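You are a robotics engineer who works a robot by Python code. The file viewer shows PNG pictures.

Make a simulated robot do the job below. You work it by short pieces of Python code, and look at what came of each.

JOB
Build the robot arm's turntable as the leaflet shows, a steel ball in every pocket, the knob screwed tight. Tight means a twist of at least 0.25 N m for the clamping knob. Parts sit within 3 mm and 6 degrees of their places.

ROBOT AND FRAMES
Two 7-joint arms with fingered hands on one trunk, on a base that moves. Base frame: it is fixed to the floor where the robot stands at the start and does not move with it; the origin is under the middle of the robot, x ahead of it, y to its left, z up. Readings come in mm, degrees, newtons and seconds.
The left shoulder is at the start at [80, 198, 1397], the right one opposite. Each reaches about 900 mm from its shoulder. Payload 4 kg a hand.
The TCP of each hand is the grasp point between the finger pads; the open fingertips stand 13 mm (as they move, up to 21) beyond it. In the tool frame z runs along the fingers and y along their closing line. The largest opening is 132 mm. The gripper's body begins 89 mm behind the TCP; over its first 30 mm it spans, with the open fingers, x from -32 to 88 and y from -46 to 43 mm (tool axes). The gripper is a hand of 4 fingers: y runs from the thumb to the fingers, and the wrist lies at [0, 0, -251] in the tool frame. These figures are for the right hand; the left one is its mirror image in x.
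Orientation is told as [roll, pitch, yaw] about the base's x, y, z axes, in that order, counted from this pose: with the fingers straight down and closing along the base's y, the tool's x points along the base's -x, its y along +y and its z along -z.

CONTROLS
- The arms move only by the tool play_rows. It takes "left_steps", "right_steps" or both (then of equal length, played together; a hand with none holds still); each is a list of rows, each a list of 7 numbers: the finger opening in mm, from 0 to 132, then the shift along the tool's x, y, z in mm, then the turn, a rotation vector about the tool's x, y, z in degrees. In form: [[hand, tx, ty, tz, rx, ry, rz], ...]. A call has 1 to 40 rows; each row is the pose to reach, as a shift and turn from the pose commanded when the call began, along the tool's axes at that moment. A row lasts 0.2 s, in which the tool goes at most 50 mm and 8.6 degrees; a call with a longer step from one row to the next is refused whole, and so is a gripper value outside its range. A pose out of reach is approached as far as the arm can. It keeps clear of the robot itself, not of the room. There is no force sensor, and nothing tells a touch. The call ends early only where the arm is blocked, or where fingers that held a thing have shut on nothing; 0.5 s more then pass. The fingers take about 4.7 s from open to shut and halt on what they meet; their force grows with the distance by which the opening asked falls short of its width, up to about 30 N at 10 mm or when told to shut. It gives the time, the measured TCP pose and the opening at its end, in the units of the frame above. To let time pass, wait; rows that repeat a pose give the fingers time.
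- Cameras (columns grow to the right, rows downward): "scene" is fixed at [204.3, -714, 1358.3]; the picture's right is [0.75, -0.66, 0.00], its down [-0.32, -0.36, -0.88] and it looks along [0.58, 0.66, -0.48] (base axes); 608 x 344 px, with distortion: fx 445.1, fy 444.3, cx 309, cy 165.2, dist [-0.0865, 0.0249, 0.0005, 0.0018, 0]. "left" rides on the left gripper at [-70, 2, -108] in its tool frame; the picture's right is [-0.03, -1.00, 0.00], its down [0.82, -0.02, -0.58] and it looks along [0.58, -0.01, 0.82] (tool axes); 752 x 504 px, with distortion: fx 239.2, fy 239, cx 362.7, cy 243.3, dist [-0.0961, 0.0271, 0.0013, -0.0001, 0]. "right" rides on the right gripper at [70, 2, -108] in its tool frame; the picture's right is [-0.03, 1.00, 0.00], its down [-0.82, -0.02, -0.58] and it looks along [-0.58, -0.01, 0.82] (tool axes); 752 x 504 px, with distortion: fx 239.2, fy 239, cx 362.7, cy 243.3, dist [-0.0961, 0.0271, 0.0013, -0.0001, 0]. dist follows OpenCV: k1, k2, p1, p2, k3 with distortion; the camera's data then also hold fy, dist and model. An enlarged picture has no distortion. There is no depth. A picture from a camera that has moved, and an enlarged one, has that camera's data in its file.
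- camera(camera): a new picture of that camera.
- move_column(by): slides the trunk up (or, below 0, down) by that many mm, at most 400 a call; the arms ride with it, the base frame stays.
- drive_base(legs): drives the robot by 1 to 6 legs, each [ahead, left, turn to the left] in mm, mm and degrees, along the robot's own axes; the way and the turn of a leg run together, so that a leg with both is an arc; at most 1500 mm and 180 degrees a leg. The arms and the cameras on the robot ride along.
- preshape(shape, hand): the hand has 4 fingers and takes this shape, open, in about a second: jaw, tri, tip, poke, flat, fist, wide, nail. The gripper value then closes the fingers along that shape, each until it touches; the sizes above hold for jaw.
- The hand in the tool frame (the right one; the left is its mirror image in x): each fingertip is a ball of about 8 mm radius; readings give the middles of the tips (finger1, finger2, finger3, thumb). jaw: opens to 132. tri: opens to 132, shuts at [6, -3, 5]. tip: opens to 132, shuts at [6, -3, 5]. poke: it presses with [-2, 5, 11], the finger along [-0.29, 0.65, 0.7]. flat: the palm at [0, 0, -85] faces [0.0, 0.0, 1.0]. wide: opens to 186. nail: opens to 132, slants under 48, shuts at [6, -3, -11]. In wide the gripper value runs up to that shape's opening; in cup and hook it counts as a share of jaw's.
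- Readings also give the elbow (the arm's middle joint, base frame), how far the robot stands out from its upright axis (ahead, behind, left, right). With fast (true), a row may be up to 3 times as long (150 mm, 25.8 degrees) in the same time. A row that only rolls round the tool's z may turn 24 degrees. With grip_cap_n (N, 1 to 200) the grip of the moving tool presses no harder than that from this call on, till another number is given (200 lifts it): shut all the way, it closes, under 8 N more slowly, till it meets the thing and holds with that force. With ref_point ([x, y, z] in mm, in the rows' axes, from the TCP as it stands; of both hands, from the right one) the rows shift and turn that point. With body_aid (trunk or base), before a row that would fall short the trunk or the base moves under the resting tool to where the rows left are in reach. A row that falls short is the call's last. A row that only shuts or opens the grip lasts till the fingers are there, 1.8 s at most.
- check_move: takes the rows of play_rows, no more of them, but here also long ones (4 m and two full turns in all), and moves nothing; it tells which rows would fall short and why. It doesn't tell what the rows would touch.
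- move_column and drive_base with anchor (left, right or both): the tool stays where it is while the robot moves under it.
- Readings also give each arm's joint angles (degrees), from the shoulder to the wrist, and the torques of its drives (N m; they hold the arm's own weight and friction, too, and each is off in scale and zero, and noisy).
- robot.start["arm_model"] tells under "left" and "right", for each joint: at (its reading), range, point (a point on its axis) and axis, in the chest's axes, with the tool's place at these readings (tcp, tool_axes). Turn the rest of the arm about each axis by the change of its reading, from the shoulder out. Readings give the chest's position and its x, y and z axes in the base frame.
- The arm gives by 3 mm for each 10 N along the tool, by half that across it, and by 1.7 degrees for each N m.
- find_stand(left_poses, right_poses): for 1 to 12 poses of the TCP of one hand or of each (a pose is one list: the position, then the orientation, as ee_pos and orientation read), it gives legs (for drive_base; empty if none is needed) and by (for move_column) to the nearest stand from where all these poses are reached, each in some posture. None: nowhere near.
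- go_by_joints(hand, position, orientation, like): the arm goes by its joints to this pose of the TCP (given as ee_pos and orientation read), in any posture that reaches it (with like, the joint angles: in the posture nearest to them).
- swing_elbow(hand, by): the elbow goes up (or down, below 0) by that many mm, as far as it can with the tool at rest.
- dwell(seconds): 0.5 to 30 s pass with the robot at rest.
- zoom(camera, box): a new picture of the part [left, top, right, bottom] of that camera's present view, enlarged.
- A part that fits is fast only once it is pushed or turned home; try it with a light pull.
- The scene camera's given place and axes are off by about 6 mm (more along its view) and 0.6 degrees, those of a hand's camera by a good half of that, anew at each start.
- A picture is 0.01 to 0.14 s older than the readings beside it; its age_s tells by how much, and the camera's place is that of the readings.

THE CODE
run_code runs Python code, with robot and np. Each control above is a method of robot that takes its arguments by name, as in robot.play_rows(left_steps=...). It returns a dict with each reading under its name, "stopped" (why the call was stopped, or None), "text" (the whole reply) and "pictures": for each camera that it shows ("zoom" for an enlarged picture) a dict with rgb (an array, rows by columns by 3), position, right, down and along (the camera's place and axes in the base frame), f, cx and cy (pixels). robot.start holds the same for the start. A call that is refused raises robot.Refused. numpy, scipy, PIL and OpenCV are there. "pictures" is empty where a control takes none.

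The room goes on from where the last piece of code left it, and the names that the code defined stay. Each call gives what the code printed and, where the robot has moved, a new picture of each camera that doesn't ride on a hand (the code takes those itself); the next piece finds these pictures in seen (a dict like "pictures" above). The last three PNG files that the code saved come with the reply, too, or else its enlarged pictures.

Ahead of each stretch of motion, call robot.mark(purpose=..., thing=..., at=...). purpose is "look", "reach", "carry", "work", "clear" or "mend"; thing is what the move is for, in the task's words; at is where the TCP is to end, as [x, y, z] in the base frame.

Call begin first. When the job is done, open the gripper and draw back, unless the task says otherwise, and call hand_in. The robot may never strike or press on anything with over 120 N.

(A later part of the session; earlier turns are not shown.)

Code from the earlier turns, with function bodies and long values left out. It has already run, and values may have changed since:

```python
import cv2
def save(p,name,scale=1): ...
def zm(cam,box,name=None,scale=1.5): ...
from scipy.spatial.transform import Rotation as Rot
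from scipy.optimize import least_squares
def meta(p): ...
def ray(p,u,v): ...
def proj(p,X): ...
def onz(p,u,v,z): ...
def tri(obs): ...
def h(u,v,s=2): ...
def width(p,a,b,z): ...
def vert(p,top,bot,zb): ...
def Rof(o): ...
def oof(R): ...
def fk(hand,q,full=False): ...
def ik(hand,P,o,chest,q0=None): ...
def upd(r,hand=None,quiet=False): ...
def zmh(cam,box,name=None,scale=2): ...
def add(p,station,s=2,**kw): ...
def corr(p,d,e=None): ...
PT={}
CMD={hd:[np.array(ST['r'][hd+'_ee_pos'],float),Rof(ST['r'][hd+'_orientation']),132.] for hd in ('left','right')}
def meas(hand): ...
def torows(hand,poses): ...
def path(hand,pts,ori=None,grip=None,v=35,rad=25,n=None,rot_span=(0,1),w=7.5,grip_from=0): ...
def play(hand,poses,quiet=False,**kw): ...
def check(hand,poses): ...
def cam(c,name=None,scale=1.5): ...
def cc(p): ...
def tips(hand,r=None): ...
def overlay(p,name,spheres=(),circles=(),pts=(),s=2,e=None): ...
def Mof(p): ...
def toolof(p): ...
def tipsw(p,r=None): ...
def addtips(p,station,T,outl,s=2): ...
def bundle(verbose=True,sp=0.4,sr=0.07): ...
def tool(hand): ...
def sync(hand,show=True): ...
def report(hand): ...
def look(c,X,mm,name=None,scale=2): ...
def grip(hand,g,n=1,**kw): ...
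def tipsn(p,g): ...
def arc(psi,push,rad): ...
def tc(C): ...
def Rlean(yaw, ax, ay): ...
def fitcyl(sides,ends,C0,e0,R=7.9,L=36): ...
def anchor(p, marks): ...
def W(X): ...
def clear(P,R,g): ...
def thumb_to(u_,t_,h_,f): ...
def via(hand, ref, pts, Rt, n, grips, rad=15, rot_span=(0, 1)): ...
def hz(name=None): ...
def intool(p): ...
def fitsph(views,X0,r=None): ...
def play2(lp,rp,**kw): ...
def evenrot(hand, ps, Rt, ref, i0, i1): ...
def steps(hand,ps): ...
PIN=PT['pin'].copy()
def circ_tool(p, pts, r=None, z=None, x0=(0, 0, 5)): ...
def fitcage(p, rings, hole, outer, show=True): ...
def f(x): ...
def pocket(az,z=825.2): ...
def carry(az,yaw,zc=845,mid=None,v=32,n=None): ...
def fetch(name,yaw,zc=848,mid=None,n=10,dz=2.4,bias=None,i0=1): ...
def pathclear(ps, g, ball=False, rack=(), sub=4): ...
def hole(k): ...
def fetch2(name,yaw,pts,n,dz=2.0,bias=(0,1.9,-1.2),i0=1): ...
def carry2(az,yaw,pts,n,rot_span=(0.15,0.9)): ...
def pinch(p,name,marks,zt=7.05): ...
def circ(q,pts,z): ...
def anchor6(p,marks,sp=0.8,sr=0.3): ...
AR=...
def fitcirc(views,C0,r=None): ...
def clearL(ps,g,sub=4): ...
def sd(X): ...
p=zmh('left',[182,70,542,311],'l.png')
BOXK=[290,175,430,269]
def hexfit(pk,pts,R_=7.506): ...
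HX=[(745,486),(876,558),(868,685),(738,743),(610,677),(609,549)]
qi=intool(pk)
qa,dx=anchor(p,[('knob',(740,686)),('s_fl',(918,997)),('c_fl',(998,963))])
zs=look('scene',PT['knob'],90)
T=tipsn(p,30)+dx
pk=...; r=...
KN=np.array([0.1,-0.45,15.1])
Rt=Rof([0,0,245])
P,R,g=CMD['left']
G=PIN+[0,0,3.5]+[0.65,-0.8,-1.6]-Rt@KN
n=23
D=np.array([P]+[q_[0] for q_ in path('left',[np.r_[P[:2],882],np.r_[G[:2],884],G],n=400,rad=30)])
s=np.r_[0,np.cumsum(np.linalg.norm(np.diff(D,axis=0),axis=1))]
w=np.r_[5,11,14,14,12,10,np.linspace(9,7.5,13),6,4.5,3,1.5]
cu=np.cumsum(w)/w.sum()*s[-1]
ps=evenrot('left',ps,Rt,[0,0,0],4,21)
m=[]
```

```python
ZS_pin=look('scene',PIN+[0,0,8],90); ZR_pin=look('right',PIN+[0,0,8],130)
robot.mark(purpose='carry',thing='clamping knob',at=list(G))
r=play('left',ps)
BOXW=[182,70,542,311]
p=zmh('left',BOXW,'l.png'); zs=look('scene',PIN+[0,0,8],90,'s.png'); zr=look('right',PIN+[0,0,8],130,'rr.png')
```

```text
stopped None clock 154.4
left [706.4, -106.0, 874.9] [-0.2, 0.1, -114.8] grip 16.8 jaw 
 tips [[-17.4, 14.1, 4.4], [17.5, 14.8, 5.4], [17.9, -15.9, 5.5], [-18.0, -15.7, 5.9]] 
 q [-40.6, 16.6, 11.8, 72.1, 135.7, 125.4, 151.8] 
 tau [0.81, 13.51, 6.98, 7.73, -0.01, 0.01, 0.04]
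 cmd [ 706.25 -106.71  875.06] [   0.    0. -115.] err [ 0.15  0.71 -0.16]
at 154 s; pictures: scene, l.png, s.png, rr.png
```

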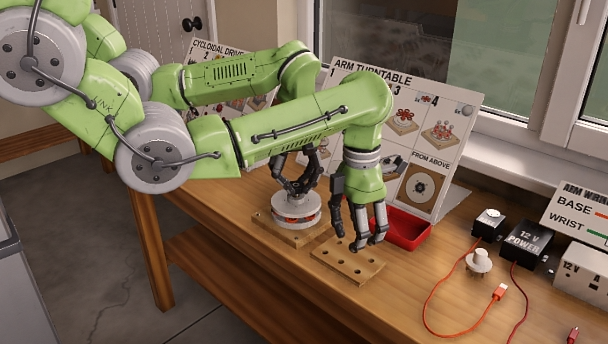

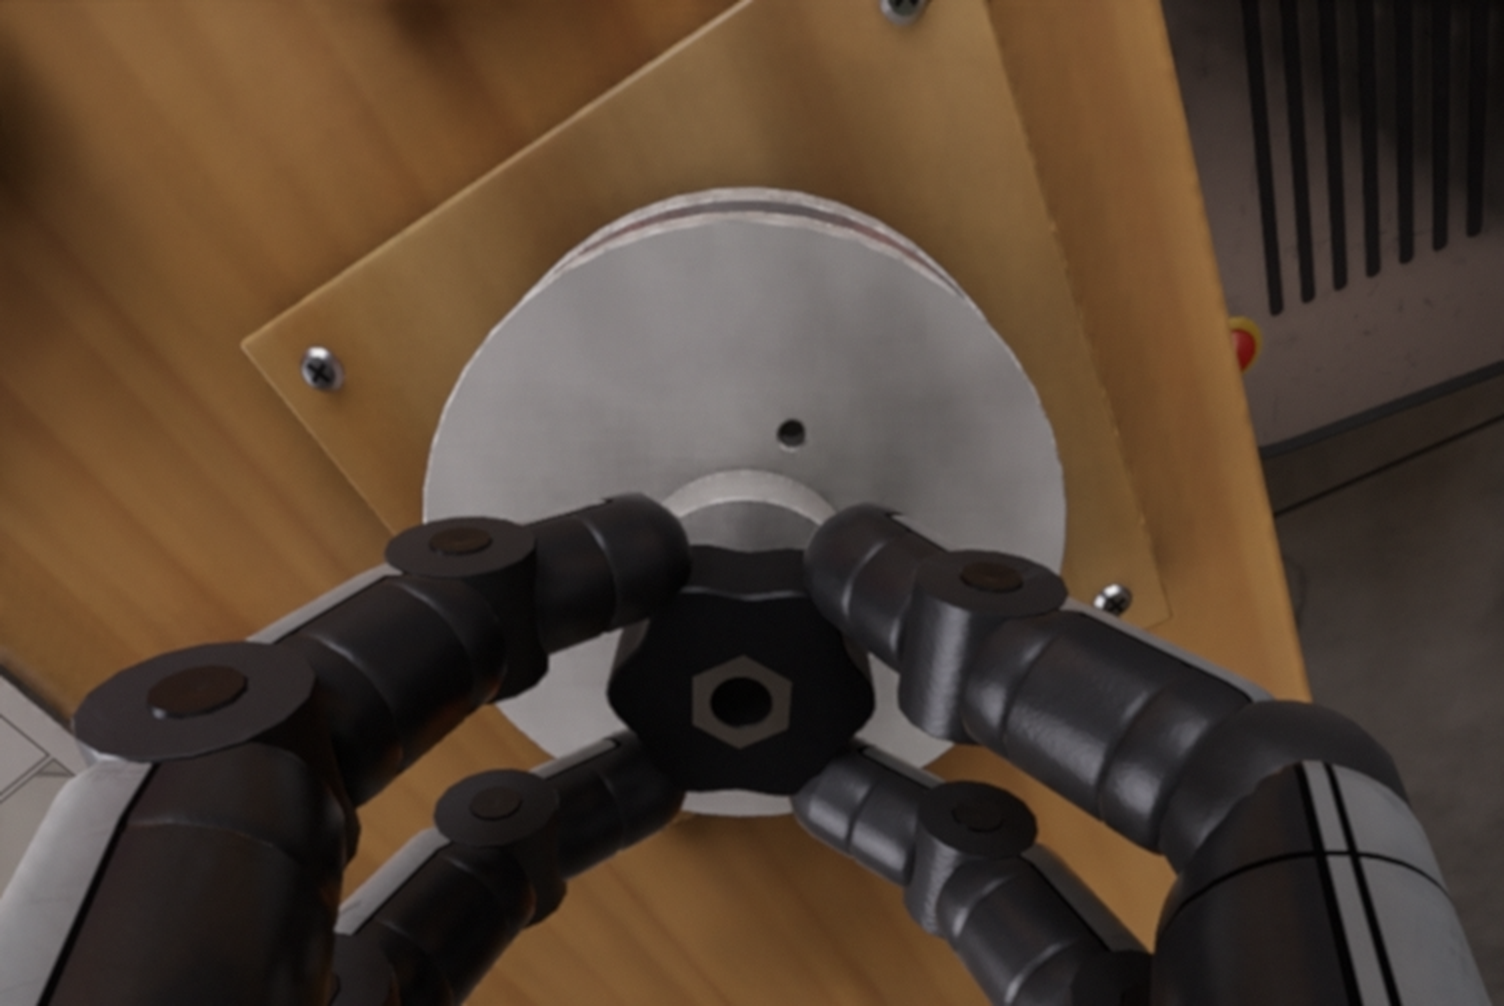

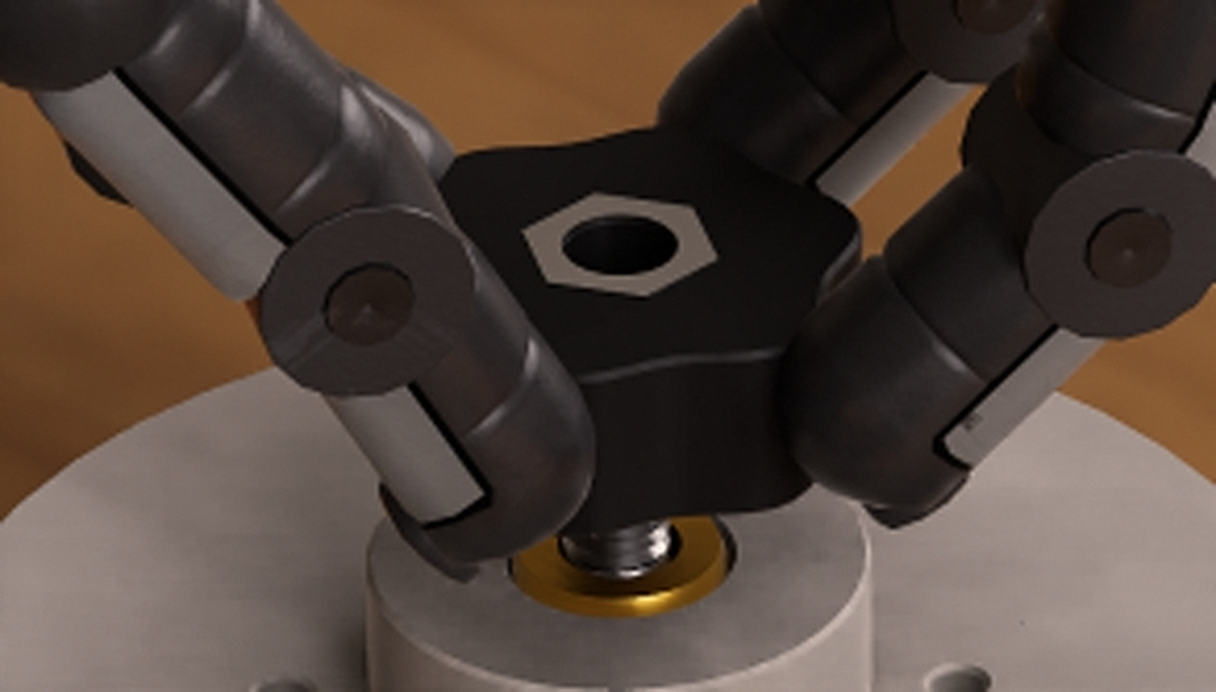

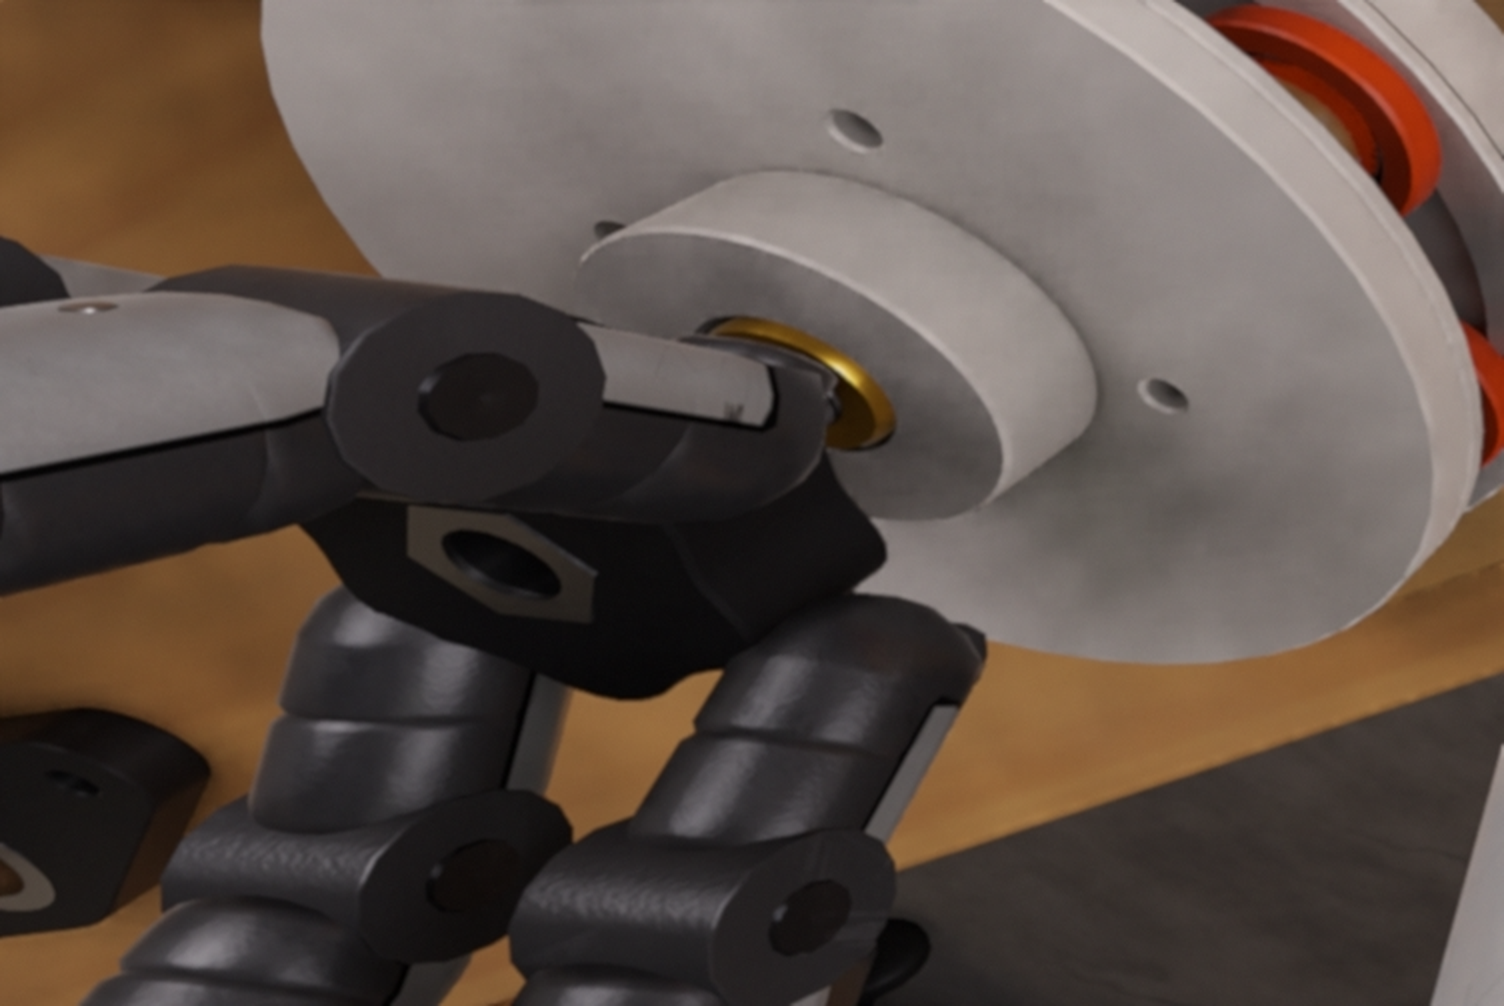

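```python
AL=anchor6(p,[('s_fr',(319,371)),('s_nl',(1114,602)),('c_fr',(241,345)),('c_nl',(1172,619)),('s_nr',(904,1))])
print('rim',circ(AL(p),[(423,500),(445,400),(495,327),(570,266),(660,232),(745,222),(850,238),(950,292),(1020,370),(1064,500),(745,816),(520,735),(935,757)],836.4))
obs=[(AL(p),*h(741.5,702)),(cc(zs),*h(620,245.5)),(AR(zr),*h(501,564))]
X,res=tri(obs); print(X,res,X-PIN)
for i in range(3): print(tri(obs[:i]+obs[i+1:])[0]-PIN)
for q in (cc(ZS_pin),AR(ZR_pin)): print((proj(q,PIN)+.5)*2-.5,(proj(q,PIN-[0,0,9])+.5)*2-.5)
save(ZS_pin,'s.png',2); save(ZR_pin,'rr.png',2)
pk=zmh('left',BOXK,'k.png')
```

```text
anchor6 [ 0.82  0.14 -0.22  0.04 -0.11  0.23] res [0.35 0.8  0.29 0.55 0.89]
rim (array([ 706.01, -105.56,   53.76]), np.float64(0.4592522938517902))
[ 705.44 -106.41  876.09] [0.15, 0.46, 0.58] [ 0.2  -0.78 18.03]
[ 0.29 -0.65 18.  ]
[ 0.24 -0.97 18.5 ]
[ 0.28 -0.59 17.41]
[613.68 442.64] [615.22 544.29]
[712.24 440.6 ] [800.33 386.78]
at 154 s; pictures: s.png, rr.png, k.png
```

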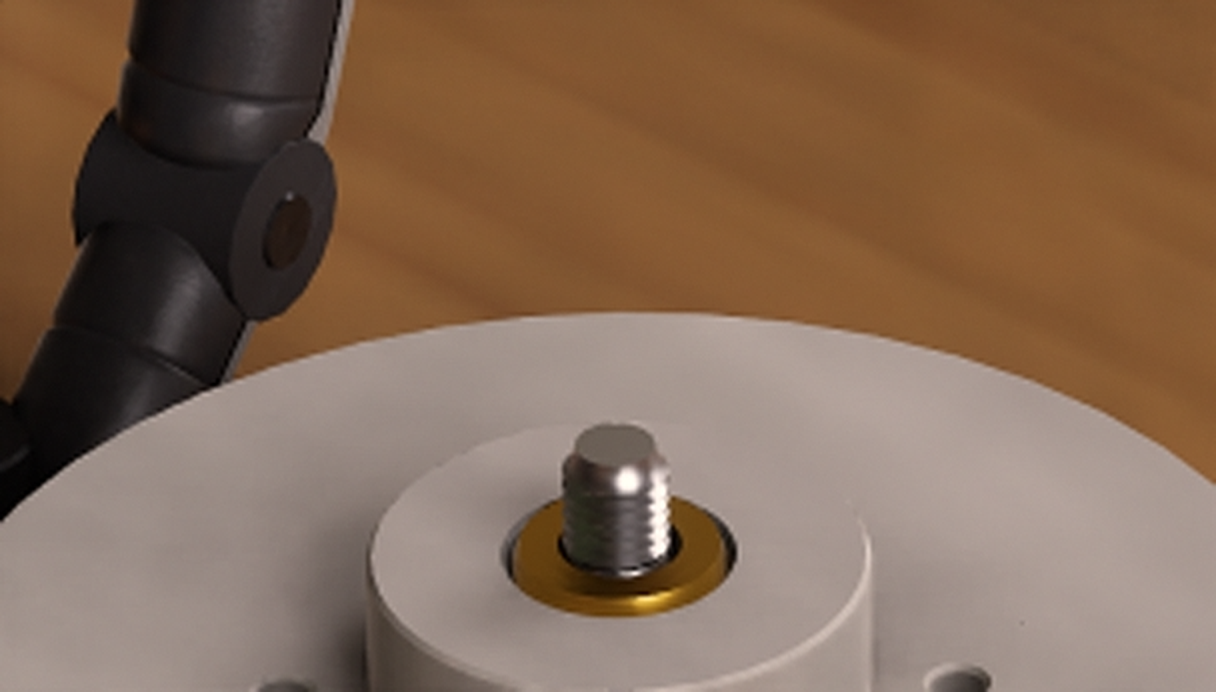

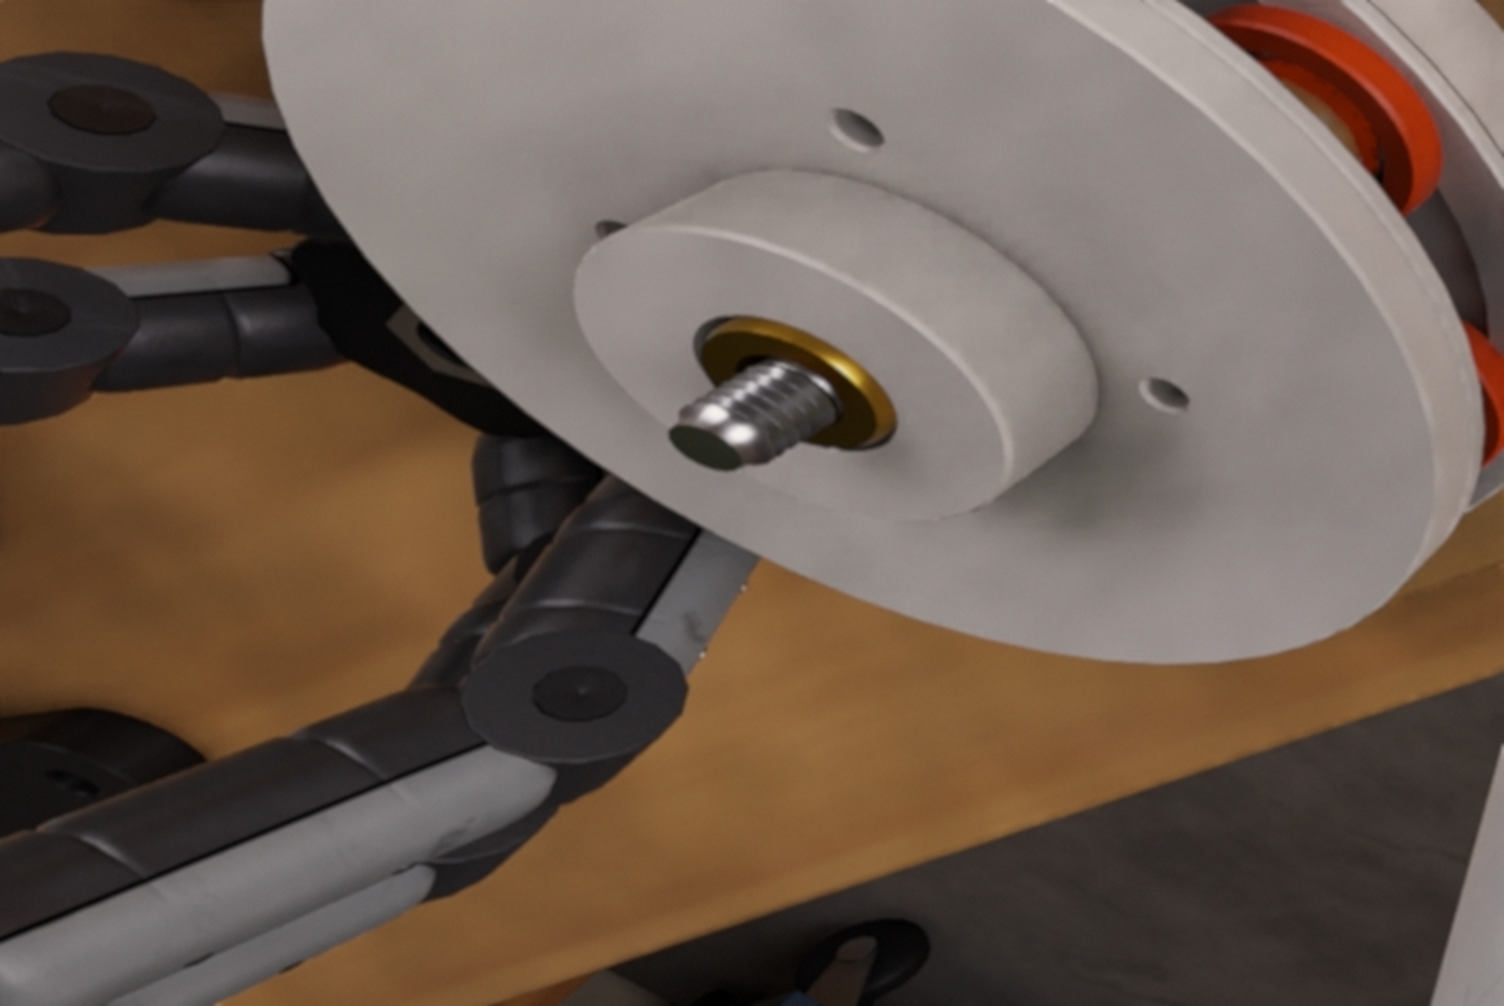

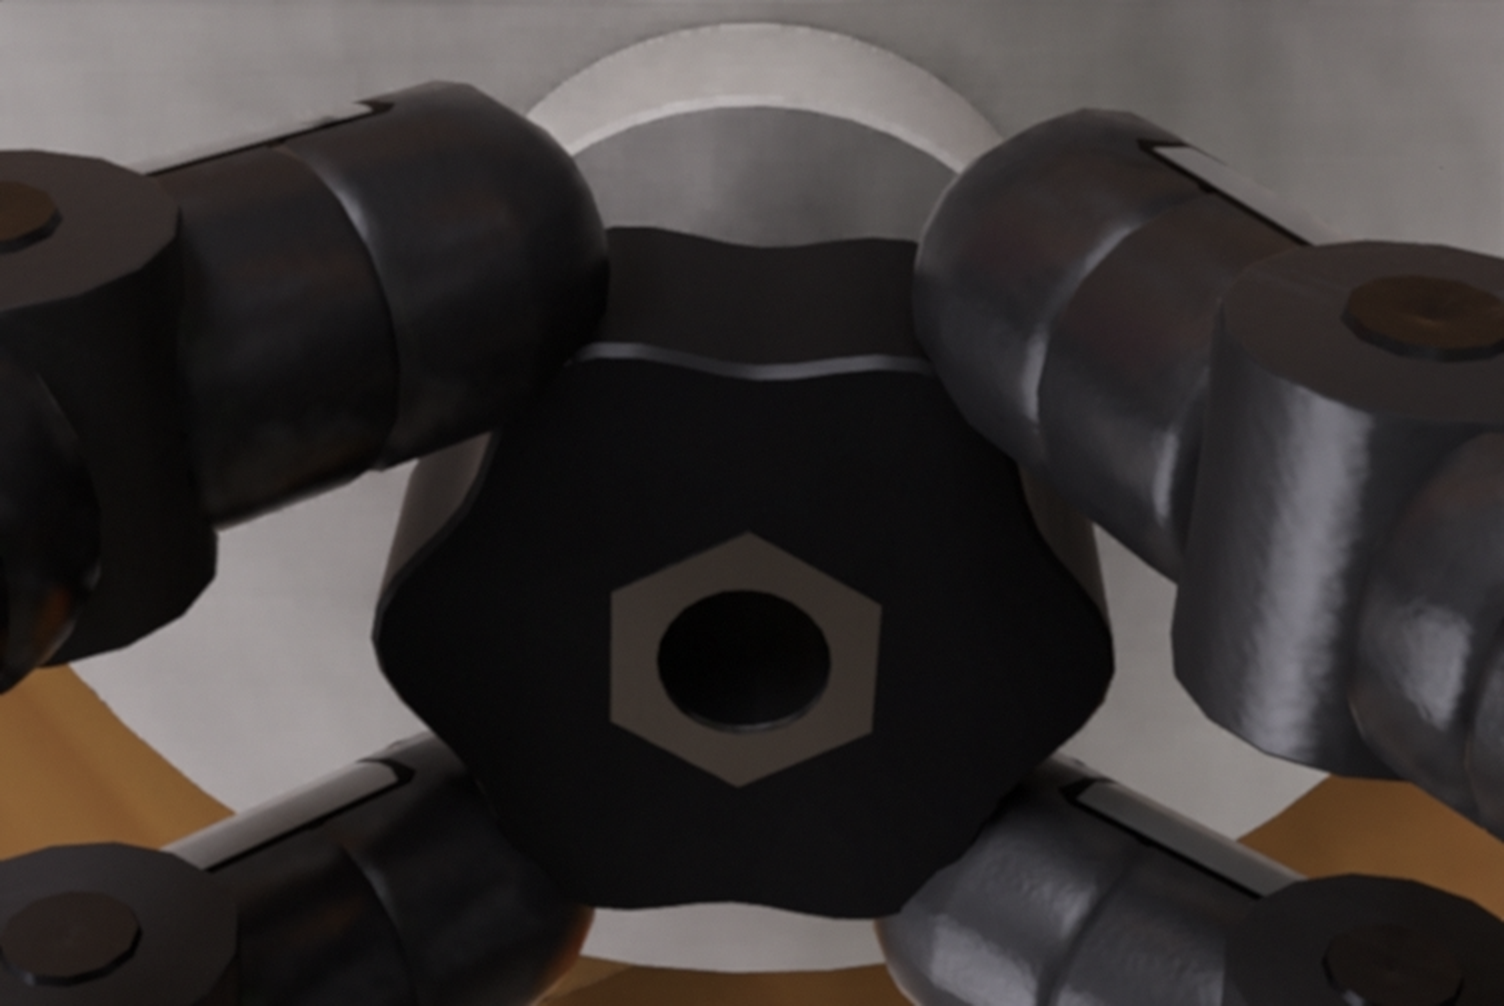

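```python
def pinfix(q,uv):
    o,d=ray(q,*h(*uv)); v=PIN-o; return v-(v@d)*d
DS=pinfix(cc(ZS_pin),(614,444)); DR=pinfix(AR(ZR_pin),(706,446)); print(DS,DR)
def QS(pic): q=dict(cc(pic)); q['position']=q['position']+DS; return q
def QR(pic): q=dict(AR(pic)); q['position']=q['position']+DR; return q
obs=[(AL(p),*h(741.5,702)),(QS(zs),*h(620,245.5)),(QR(zr),*h(501,564))]
X,res=tri(obs); print(X,res,X-PIN)
for i in range(3): print(tri(obs[:i]+obs[i+1:])[0]-PIN)
def hex3(views,X0):
    def corners(x):
        M=Rot.from_rotvec(np.radians([x[4],x[5],0])).as_matrix(); a=np.radians(x[3]+60*np.arange(6))
        return x[:3]+(M@np.c_[7.55*np.cos(a),7.55*np.sin(a),0*a].T).T
    def f(x):
        C=corners(x); out=[]
        for q,pts in views:
            e=[]
            for uv in pts:
                o,d=ray(q,*h(*uv)); v=np.cross(C-o,d); e.append(v[np.argmin(np.linalg.norm(v,axis=1))])
            e=np.array(e); out+= [(e-e.mean(0)).ravel(),0.3*e.mean(0)]
        return np.concatenate(out)
    s=min((least_squares(f,np.r_[X0,a0,0,0]) for a0 in (0,20,40)),key=lambda s:s.cost); return s.x,np.abs(s.fun).max()
x,e=hex3([(AL(pk),[(749,531),(881,605),(872,731),(738,787),(611,720),(611,592)]),(QS(zs),[(521,232),(594,192),(691,204),(720,257),(648,298),(548,285)]),(QR(zr),[(408,556),(497,613),(591,623),(596,573),(408,504)])],X)
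print(x[:3]-PIN,x[3:],e)
```

```text
[0.02 0.06 0.09] [ 0.17 -0.28 -0.56]
[ 705.61 -106.15  875.63] [0.18, 0.13, 0.27] [ 0.37 -0.52 17.57]
[ 0.49 -0.43 17.55]
[ 0.37 -0.52 17.66]
[ 0.22 -0.67 17.58]
[ 0.37 -0.54 17.73] [4.84 1.06 0.04] 0.14879703544648729
at 154 s; pictures: none, as the robot has not moved
```

```python
P,R,g=CMD['left']; G=P+[-0.37,0.35,0]; X0=X.copy(); Z0=P[2]
robot.mark(purpose='carry',thing='clamping knob',at=list(G-[0,0,6.8]))
r=play('left',[(G-[0,0,d],R,g) for d in (1.5,3.5,5.2,6.8)])
pk=zmh('left',BOXK,'k.png'); zs=look('scene',PIN+[0,0,8],90,'s.png'); zr=look('right',PIN+[0,0,8],130,'rr.png')
for q in (QS(zs),QR(zr)): print((proj(q,X0+[-0.37,0.35,-6.8])+.5)*2-.5)
```

```text
stopped None clock 155.5
left [706.6, -107.0, 868.2] [-0.3, 0.2, -114.9] grip 16.7 jaw 
 tips [[-17.4, 14.1, 4.4], [17.5, 14.8, 5.4], [17.9, -15.9, 5.5], [-18.0, -15.7, 5.9]] 
 q [-40.7, 16.8, 11.0, 71.6, 136.8, 123.6, 152.8] 
 tau [0.68, 13.62, 7.32, 9.16, 0.02, -0.04, 0.03]
 cmd [ 705.88 -106.36  868.26] [   0.    0. -115.] err [ 0.72 -0.64 -0.06]
[613.68 322.05]
[588.03 517.95]
at 156 s; pictures: scene, k.png, s.png, rr.png
```

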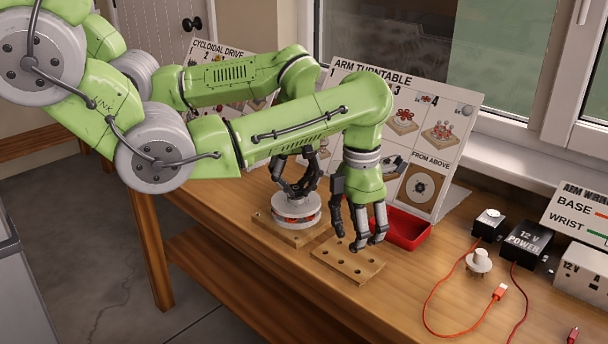

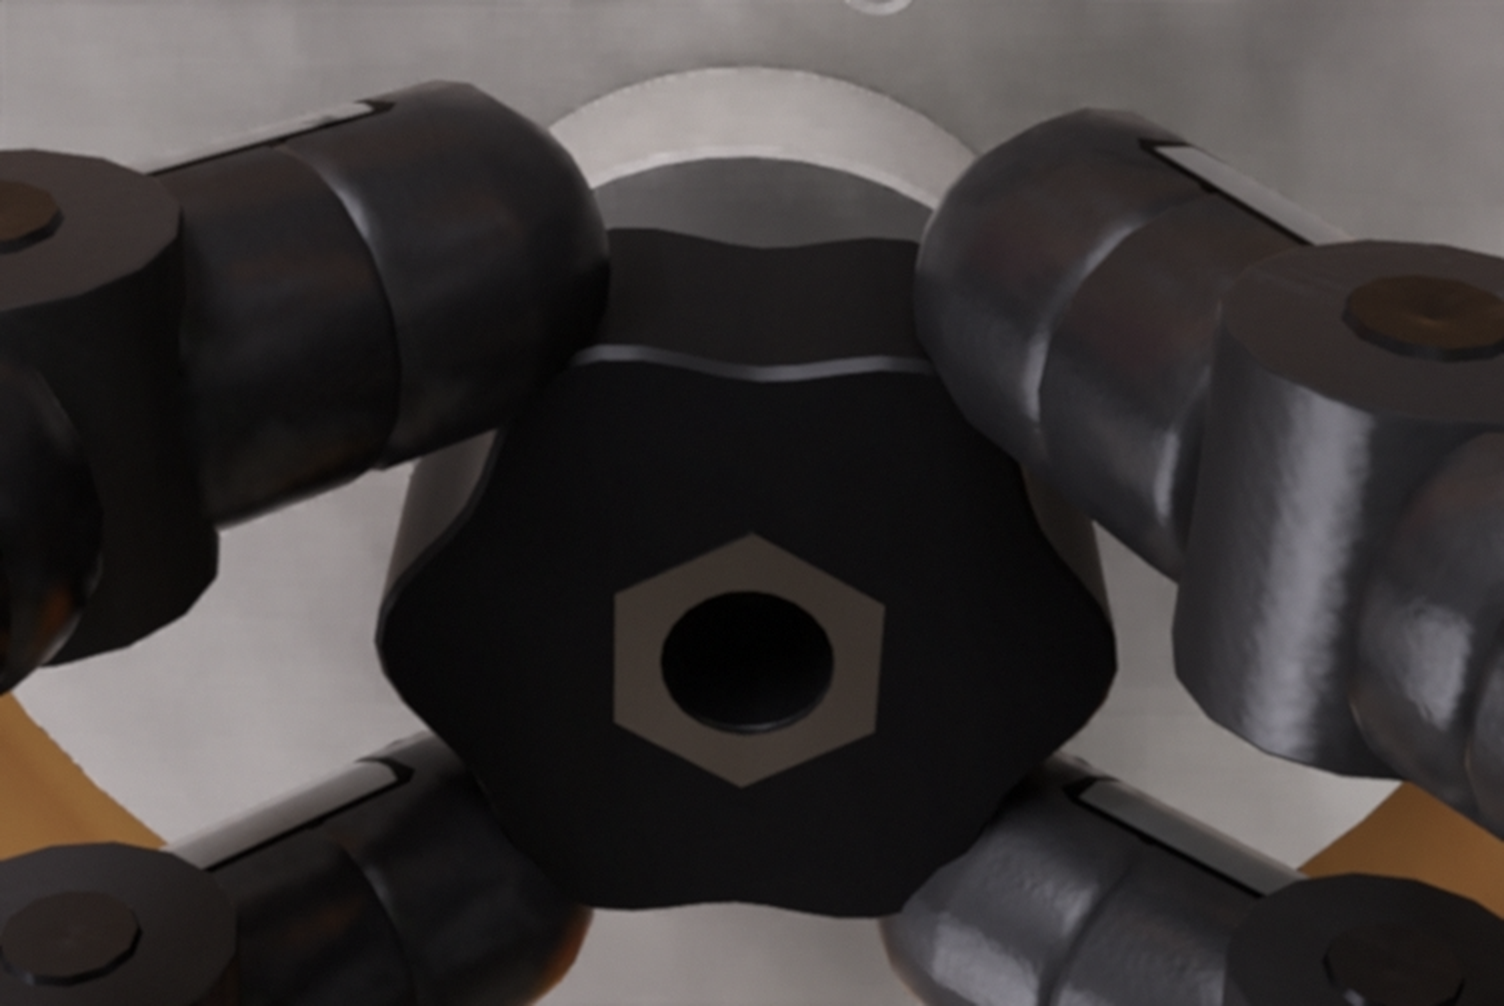

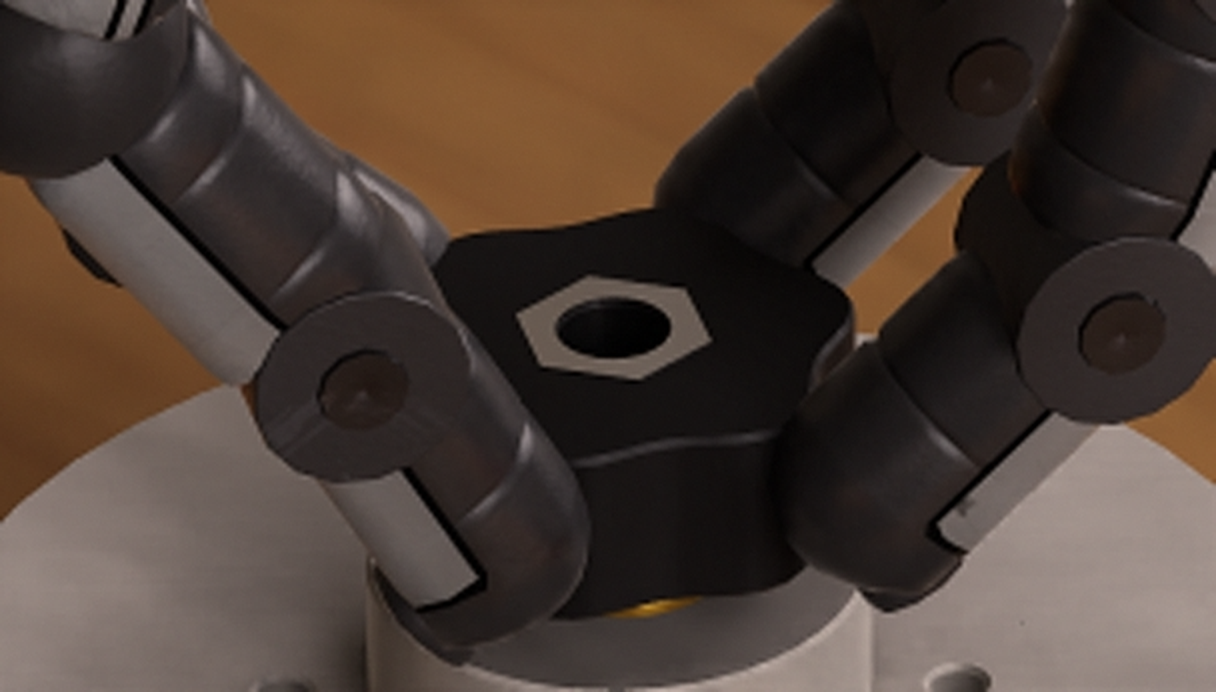

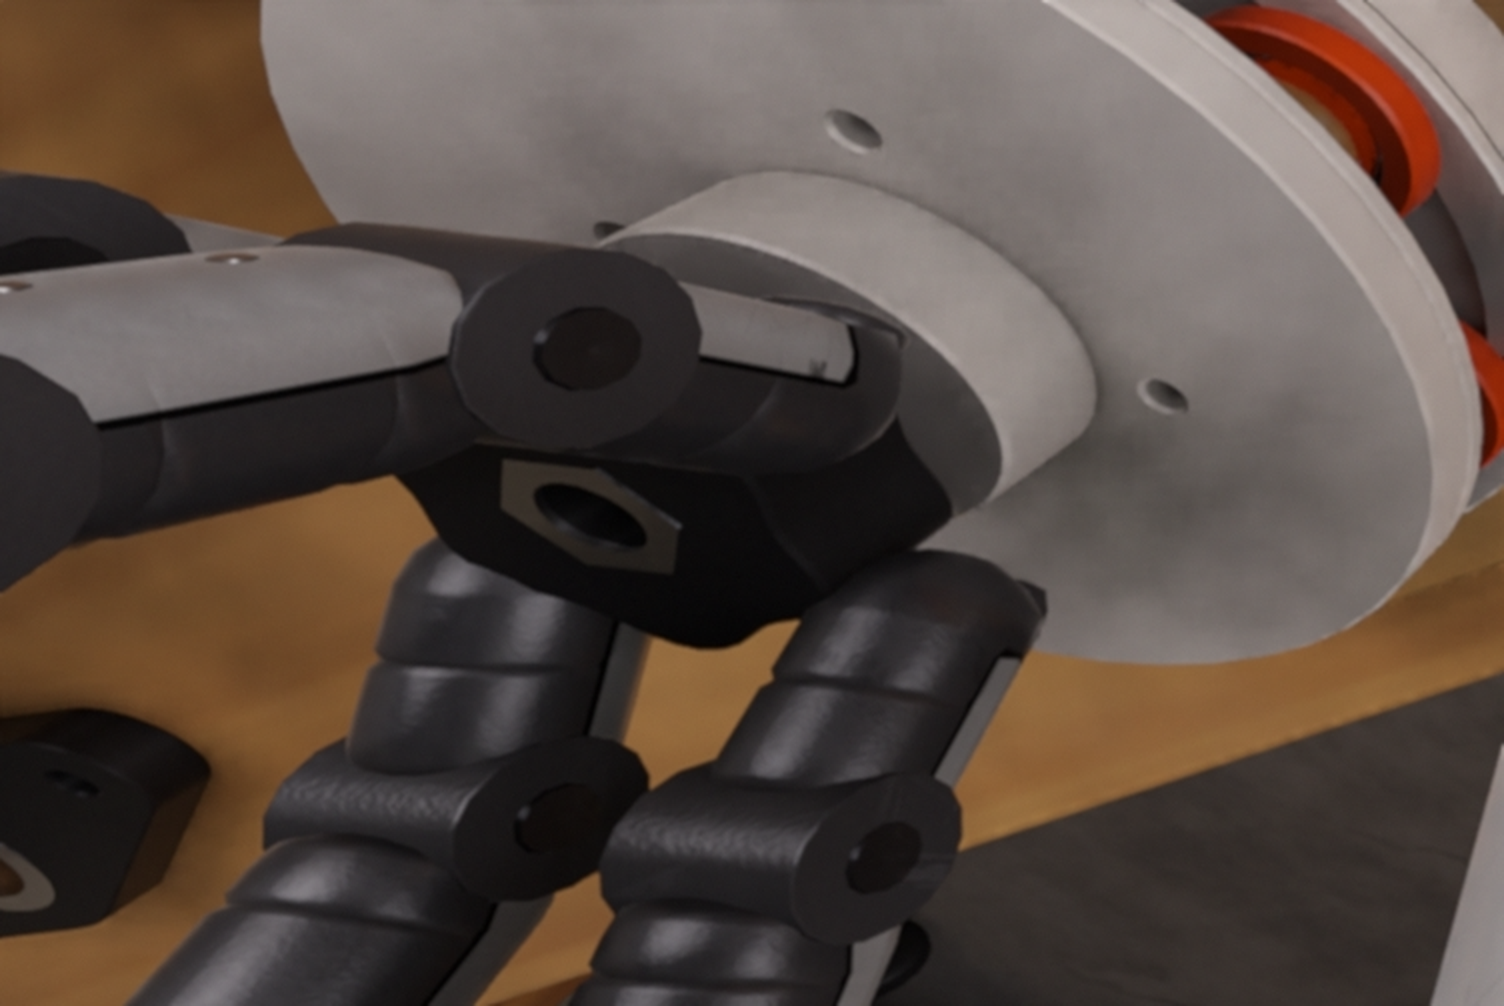

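```python
def nutpix(pic,guess,win=130,thr=None,dbg=None):
    # centre of the dark hole inside the bright nut, in 2x pixels
    im=cv2.resize(pic['rgb'],None,fx=2,fy=2,interpolation=cv2.INTER_CUBIC).astype(float).mean(2); im=cv2.GaussianBlur(im,(0,0),1.2)
    c=np.array(guess,float)
    for it in range(3):
        pts=[]
        for a in np.linspace(0,2*np.pi,72,endpoint=False):
            rr=np.arange(4,win,0.5); xs=c[0]+rr*np.cos(a); ys=c[1]+rr*np.sin(a); v=cv2.remap(im.astype(np.float32),xs[None].astype(np.float32),ys[None].astype(np.float32),cv2.INTER_LINEAR)[0]
            g=np.gradient(v); k=np.where(g>(thr or 1.0))[0]
            if len(k): 
                k0=k[0]; k1=k0+np.argmax(g[k0:k0+14]); pts.append((xs[k1],ys[k1]))
        pts=np.array(pts,np.float32)
        for _ in range(3):
            (cx,cy),(A,B),an=cv2.fitEllipse(pts); t=np.radians(an); d=pts-[cx,cy]; e=np.abs(np.hypot((d@[np.cos(t),np.sin(t)])/(A/2),(d@[-np.sin(t),np.cos(t)])/(B/2))-1); pts=pts[e<=max(np.percentile(e,85),0.02)]
        c=np.array([cx,cy])
    return c,(round(A),round(B))
def knobpos(Xg,names=True):
    zs=look('scene',PIN+[0,0,8],90,'s.png' if names else None); zr=look('right',PIN+[0,0,8],130,'rr.png' if names else None); obs=[]
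    for q,pic in ((QS(zs),zs),(QR(zr),zr)):
        g=(proj(q,Xg)+.5)*2-.5
        try:
            c,sz=nutpix(pic,g); o,d=ray(q,*h(*c)); t=((PIN-o)[:2]@d[:2])/(d[:2]@d[:2]); print(pic['cam'],c,sz,'on axis',o+t*d-PIN); obs.append((q,*h(*c)))
        except Exception as e: print('fail',e)
    if len(obs)==2: X,res=tri(obs); print('knob top',X-PIN,res); return X
X1=knobpos(X0+[-0.37,0.35,-7.2],False)
P,R,g=CMD['left']
r=play('left',[(P-[0,0,d],R,g) for d in (1.0,2.0)])
X2=knobpos(X1-[0,0,1]); pk=zmh('left',BOXK,'k.png')
```

```text
scene [616.19 328.96] (59, 111) on axis [ 0.22 -0.19 10.08]
right [589.66 512.95] (41, 122) on axis [ 0.24  0.04 10.25]
knob top [ 0.24 -0.15 10.21] [0.13, 0.13]
stopped None clock 156.3
left [707.0, -105.9, 868.2] [-0.2, 0.1, -114.9] grip 16.7 jaw 
 tips [[-17.4, 14.1, 4.4], [17.5, 14.8, 5.4], [17.9, -15.9, 5.5], [-18.0, -15.7, 5.9]] 
 q [-40.6, 16.9, 10.8, 71.5, 137.0, 123.2, 153.0] 
 tau [0.52, 13.1, 5.9, 7.22, 0.09, -0.25, 0.01]
 cmd [ 705.88 -106.36  866.26] [   0.    0. -115.] err [1.12 0.46 1.94]
scene [616.24 329.14] (59, 110) on axis [ 0.23 -0.19 10.06]
right [591.51 510.01] (41, 125) on axis [ 0.21  0.04 10.18]
knob top [ 0.22 -0.18 10.18] [0.1, 0.1]
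at 156 s; pictures: scene, s.png, rr.png, k.png
```

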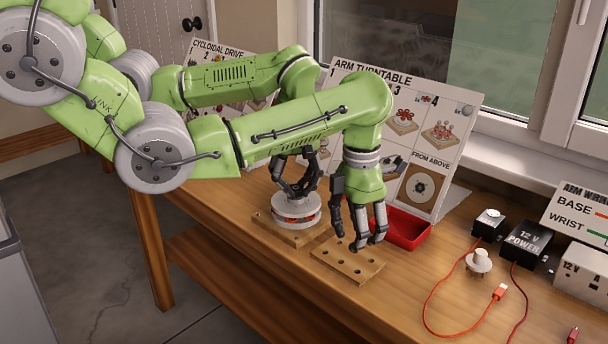

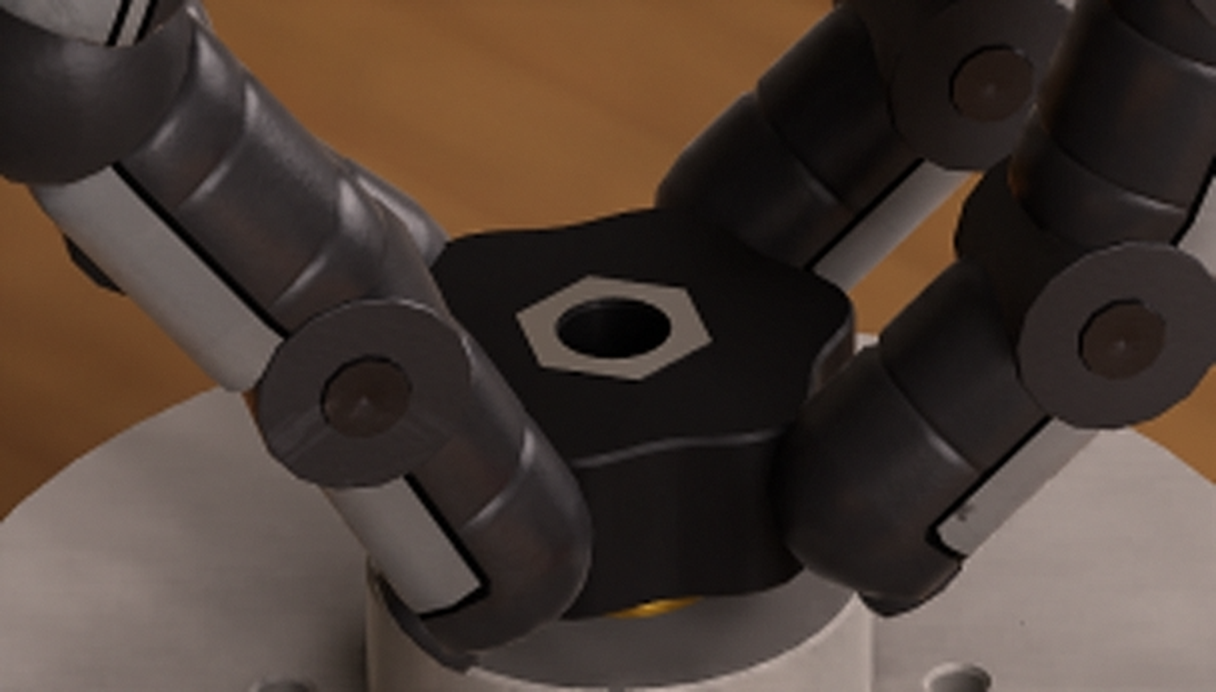

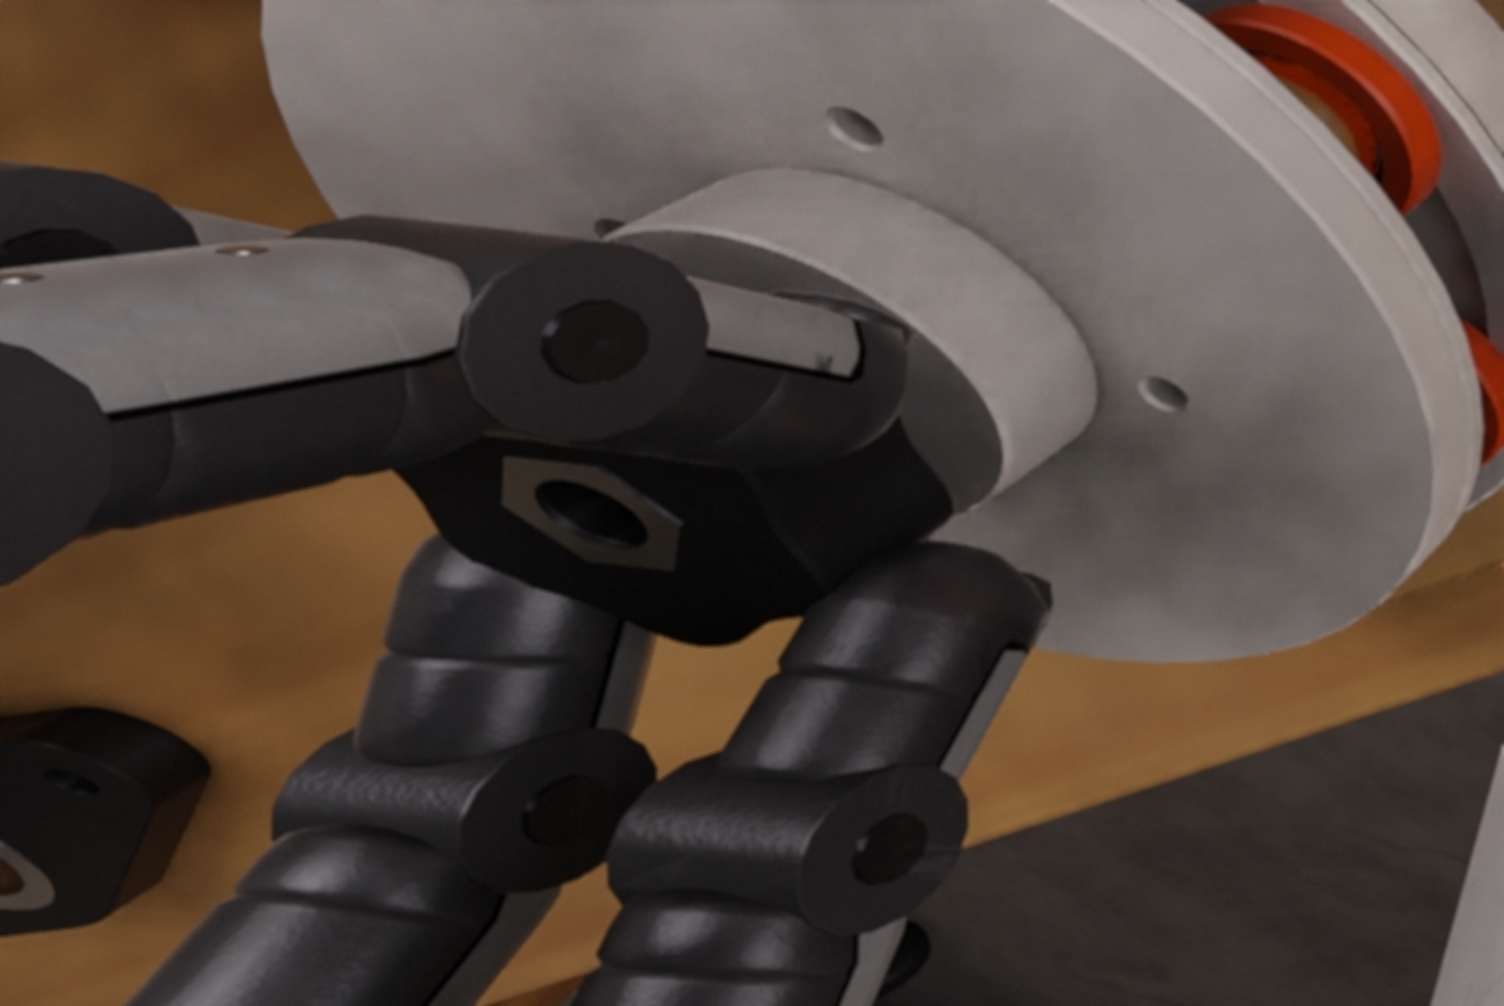

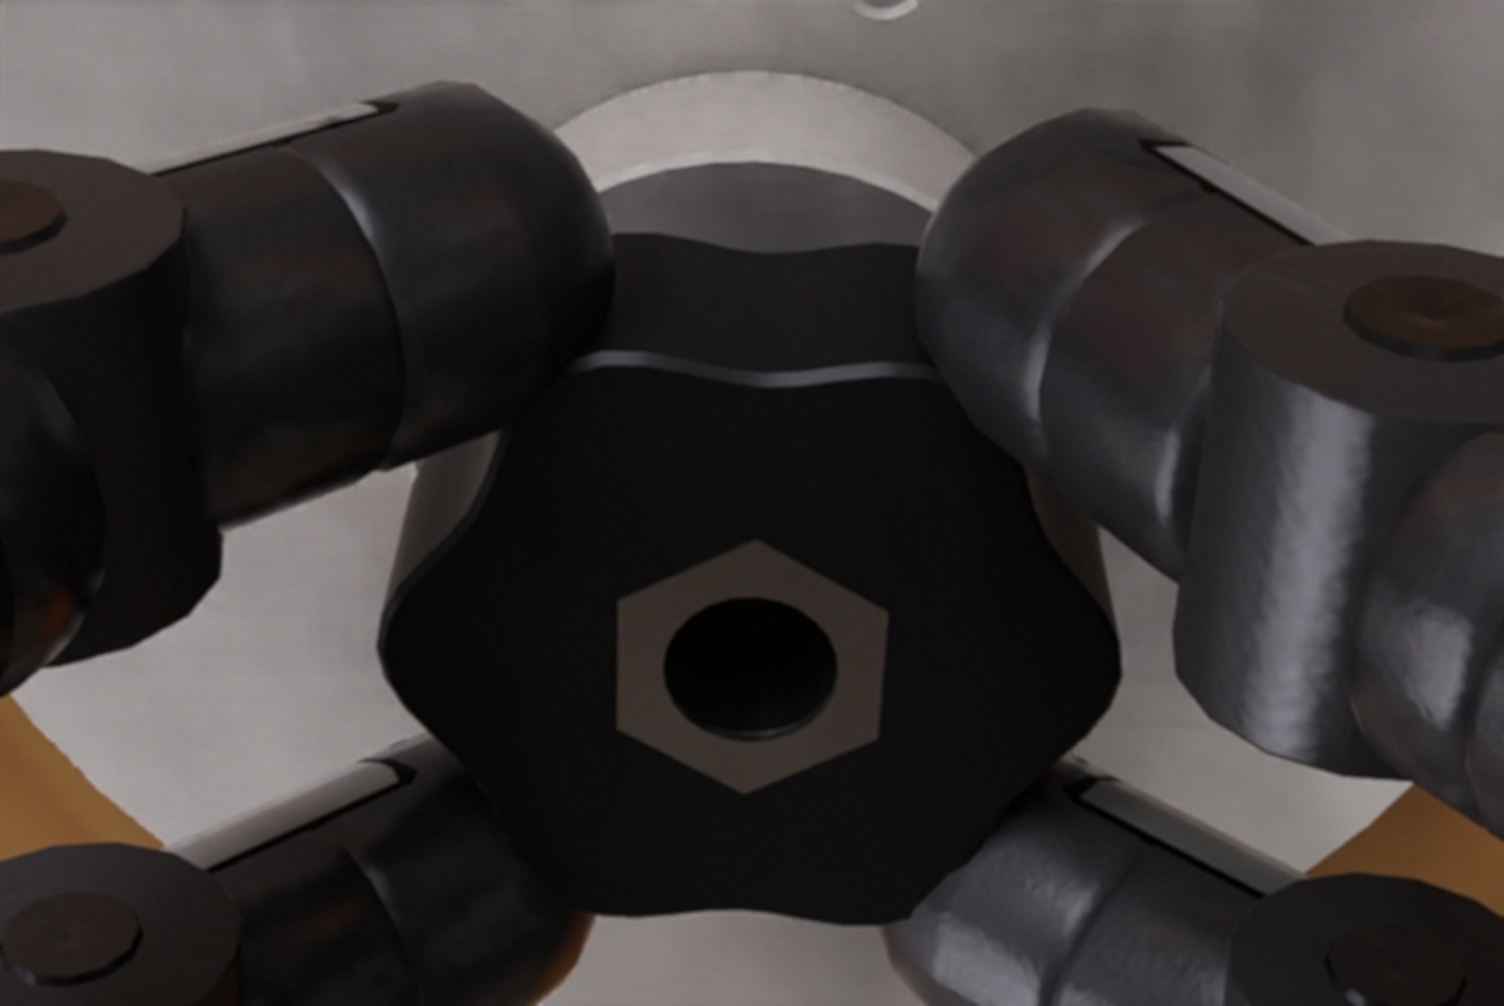

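```python
YAW=245.0
def prof(total,step=22.0):
    n=int(np.ceil(abs(total)/step))+2; w=np.ones(n); w[[0,-1]]=0.3; w[[1,-2]]=0.7
    return np.cumsum(w)/w.sum()
def rollrows(deg,dz,g,step=22.0,a0=0.,z0=0.):
    return [[float(g),0.,0.,float(z0+dz*u),0.,0.,float(a0+deg*u)] for u in prof(deg,step)]
def playroll(rows,quiet=False,**kw):
    global YAW
    r=robot.play_rows(left_steps=rows,**kw); P,R,g=CMD['left']; L=rows[-1]
    if r['stopped']: print(r['text'])
    YAW-=L[6]; CMD['left']=[P+R@np.array(L[1:4]),Rof([0,0,YAW]),L[0]]; upd(r,'left',quiet)
    print(' cmd',CMD['left'][0],YAW,'yaw err',round((r['left_orientation'][2]-YAW+180)%360-180,2),'turn left',r['left joints allow a turn about the tool\'s z of'] if 'left joints allow a turn about the tool\'s z of' in r else '')
    return r
rows=rollrows(300,0.7,12)
print(robot.check_move(left_steps=rows)['text'])
robot.mark(purpose='work',thing='clamping knob',at=list(CMD['left'][0]-[0,0,0.7]))
r=playroll(rows)
X3=knobpos(X2-[0,0,1]); pk=zmh('left',BOXK,'k.png')
```

```text
every row is in reach
left fingertips at the last pose, as now bent (base frame): [[728.0, -112.0, 861.0], [708.0, -82.0, 861.0], [683.0, -100.0, 861.0], [704.0, -129.0, 861.0]]
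stopped None clock 159.9
left [706.5, -106.4, 866.9] [0.3, 0.3, -55.1] grip 16.1 jaw 
 tips [[-17.3, 15.1, 5.3], [17.5, 14.8, 5.4], [18.2, -15.9, 3.8], [-18.4, -15.3, 4.7]] 
 q [-40.7, 6.2, 36.5, 51.3, 141.3, 115.4, -142.7] 
 tau [0.37, 11.62, 7.0, 7.14, 0.1, -0.02, -0.04]
 cmd [ 705.88 -106.36  865.56] -55.0 yaw err -0.1 turn left [30.0, -320.0]
scene [968.09 413.  ] (8, 55) on axis [ 19.77 -17.5    2.75]
right [602.14 505.08] (41, 120) on axis [0.15 0.03 9.22]
knob top [  4.63 -33.73  21.96] [4.45, 4.45]
at 160 s; pictures: scene, s.png, rr.png, k.png
```

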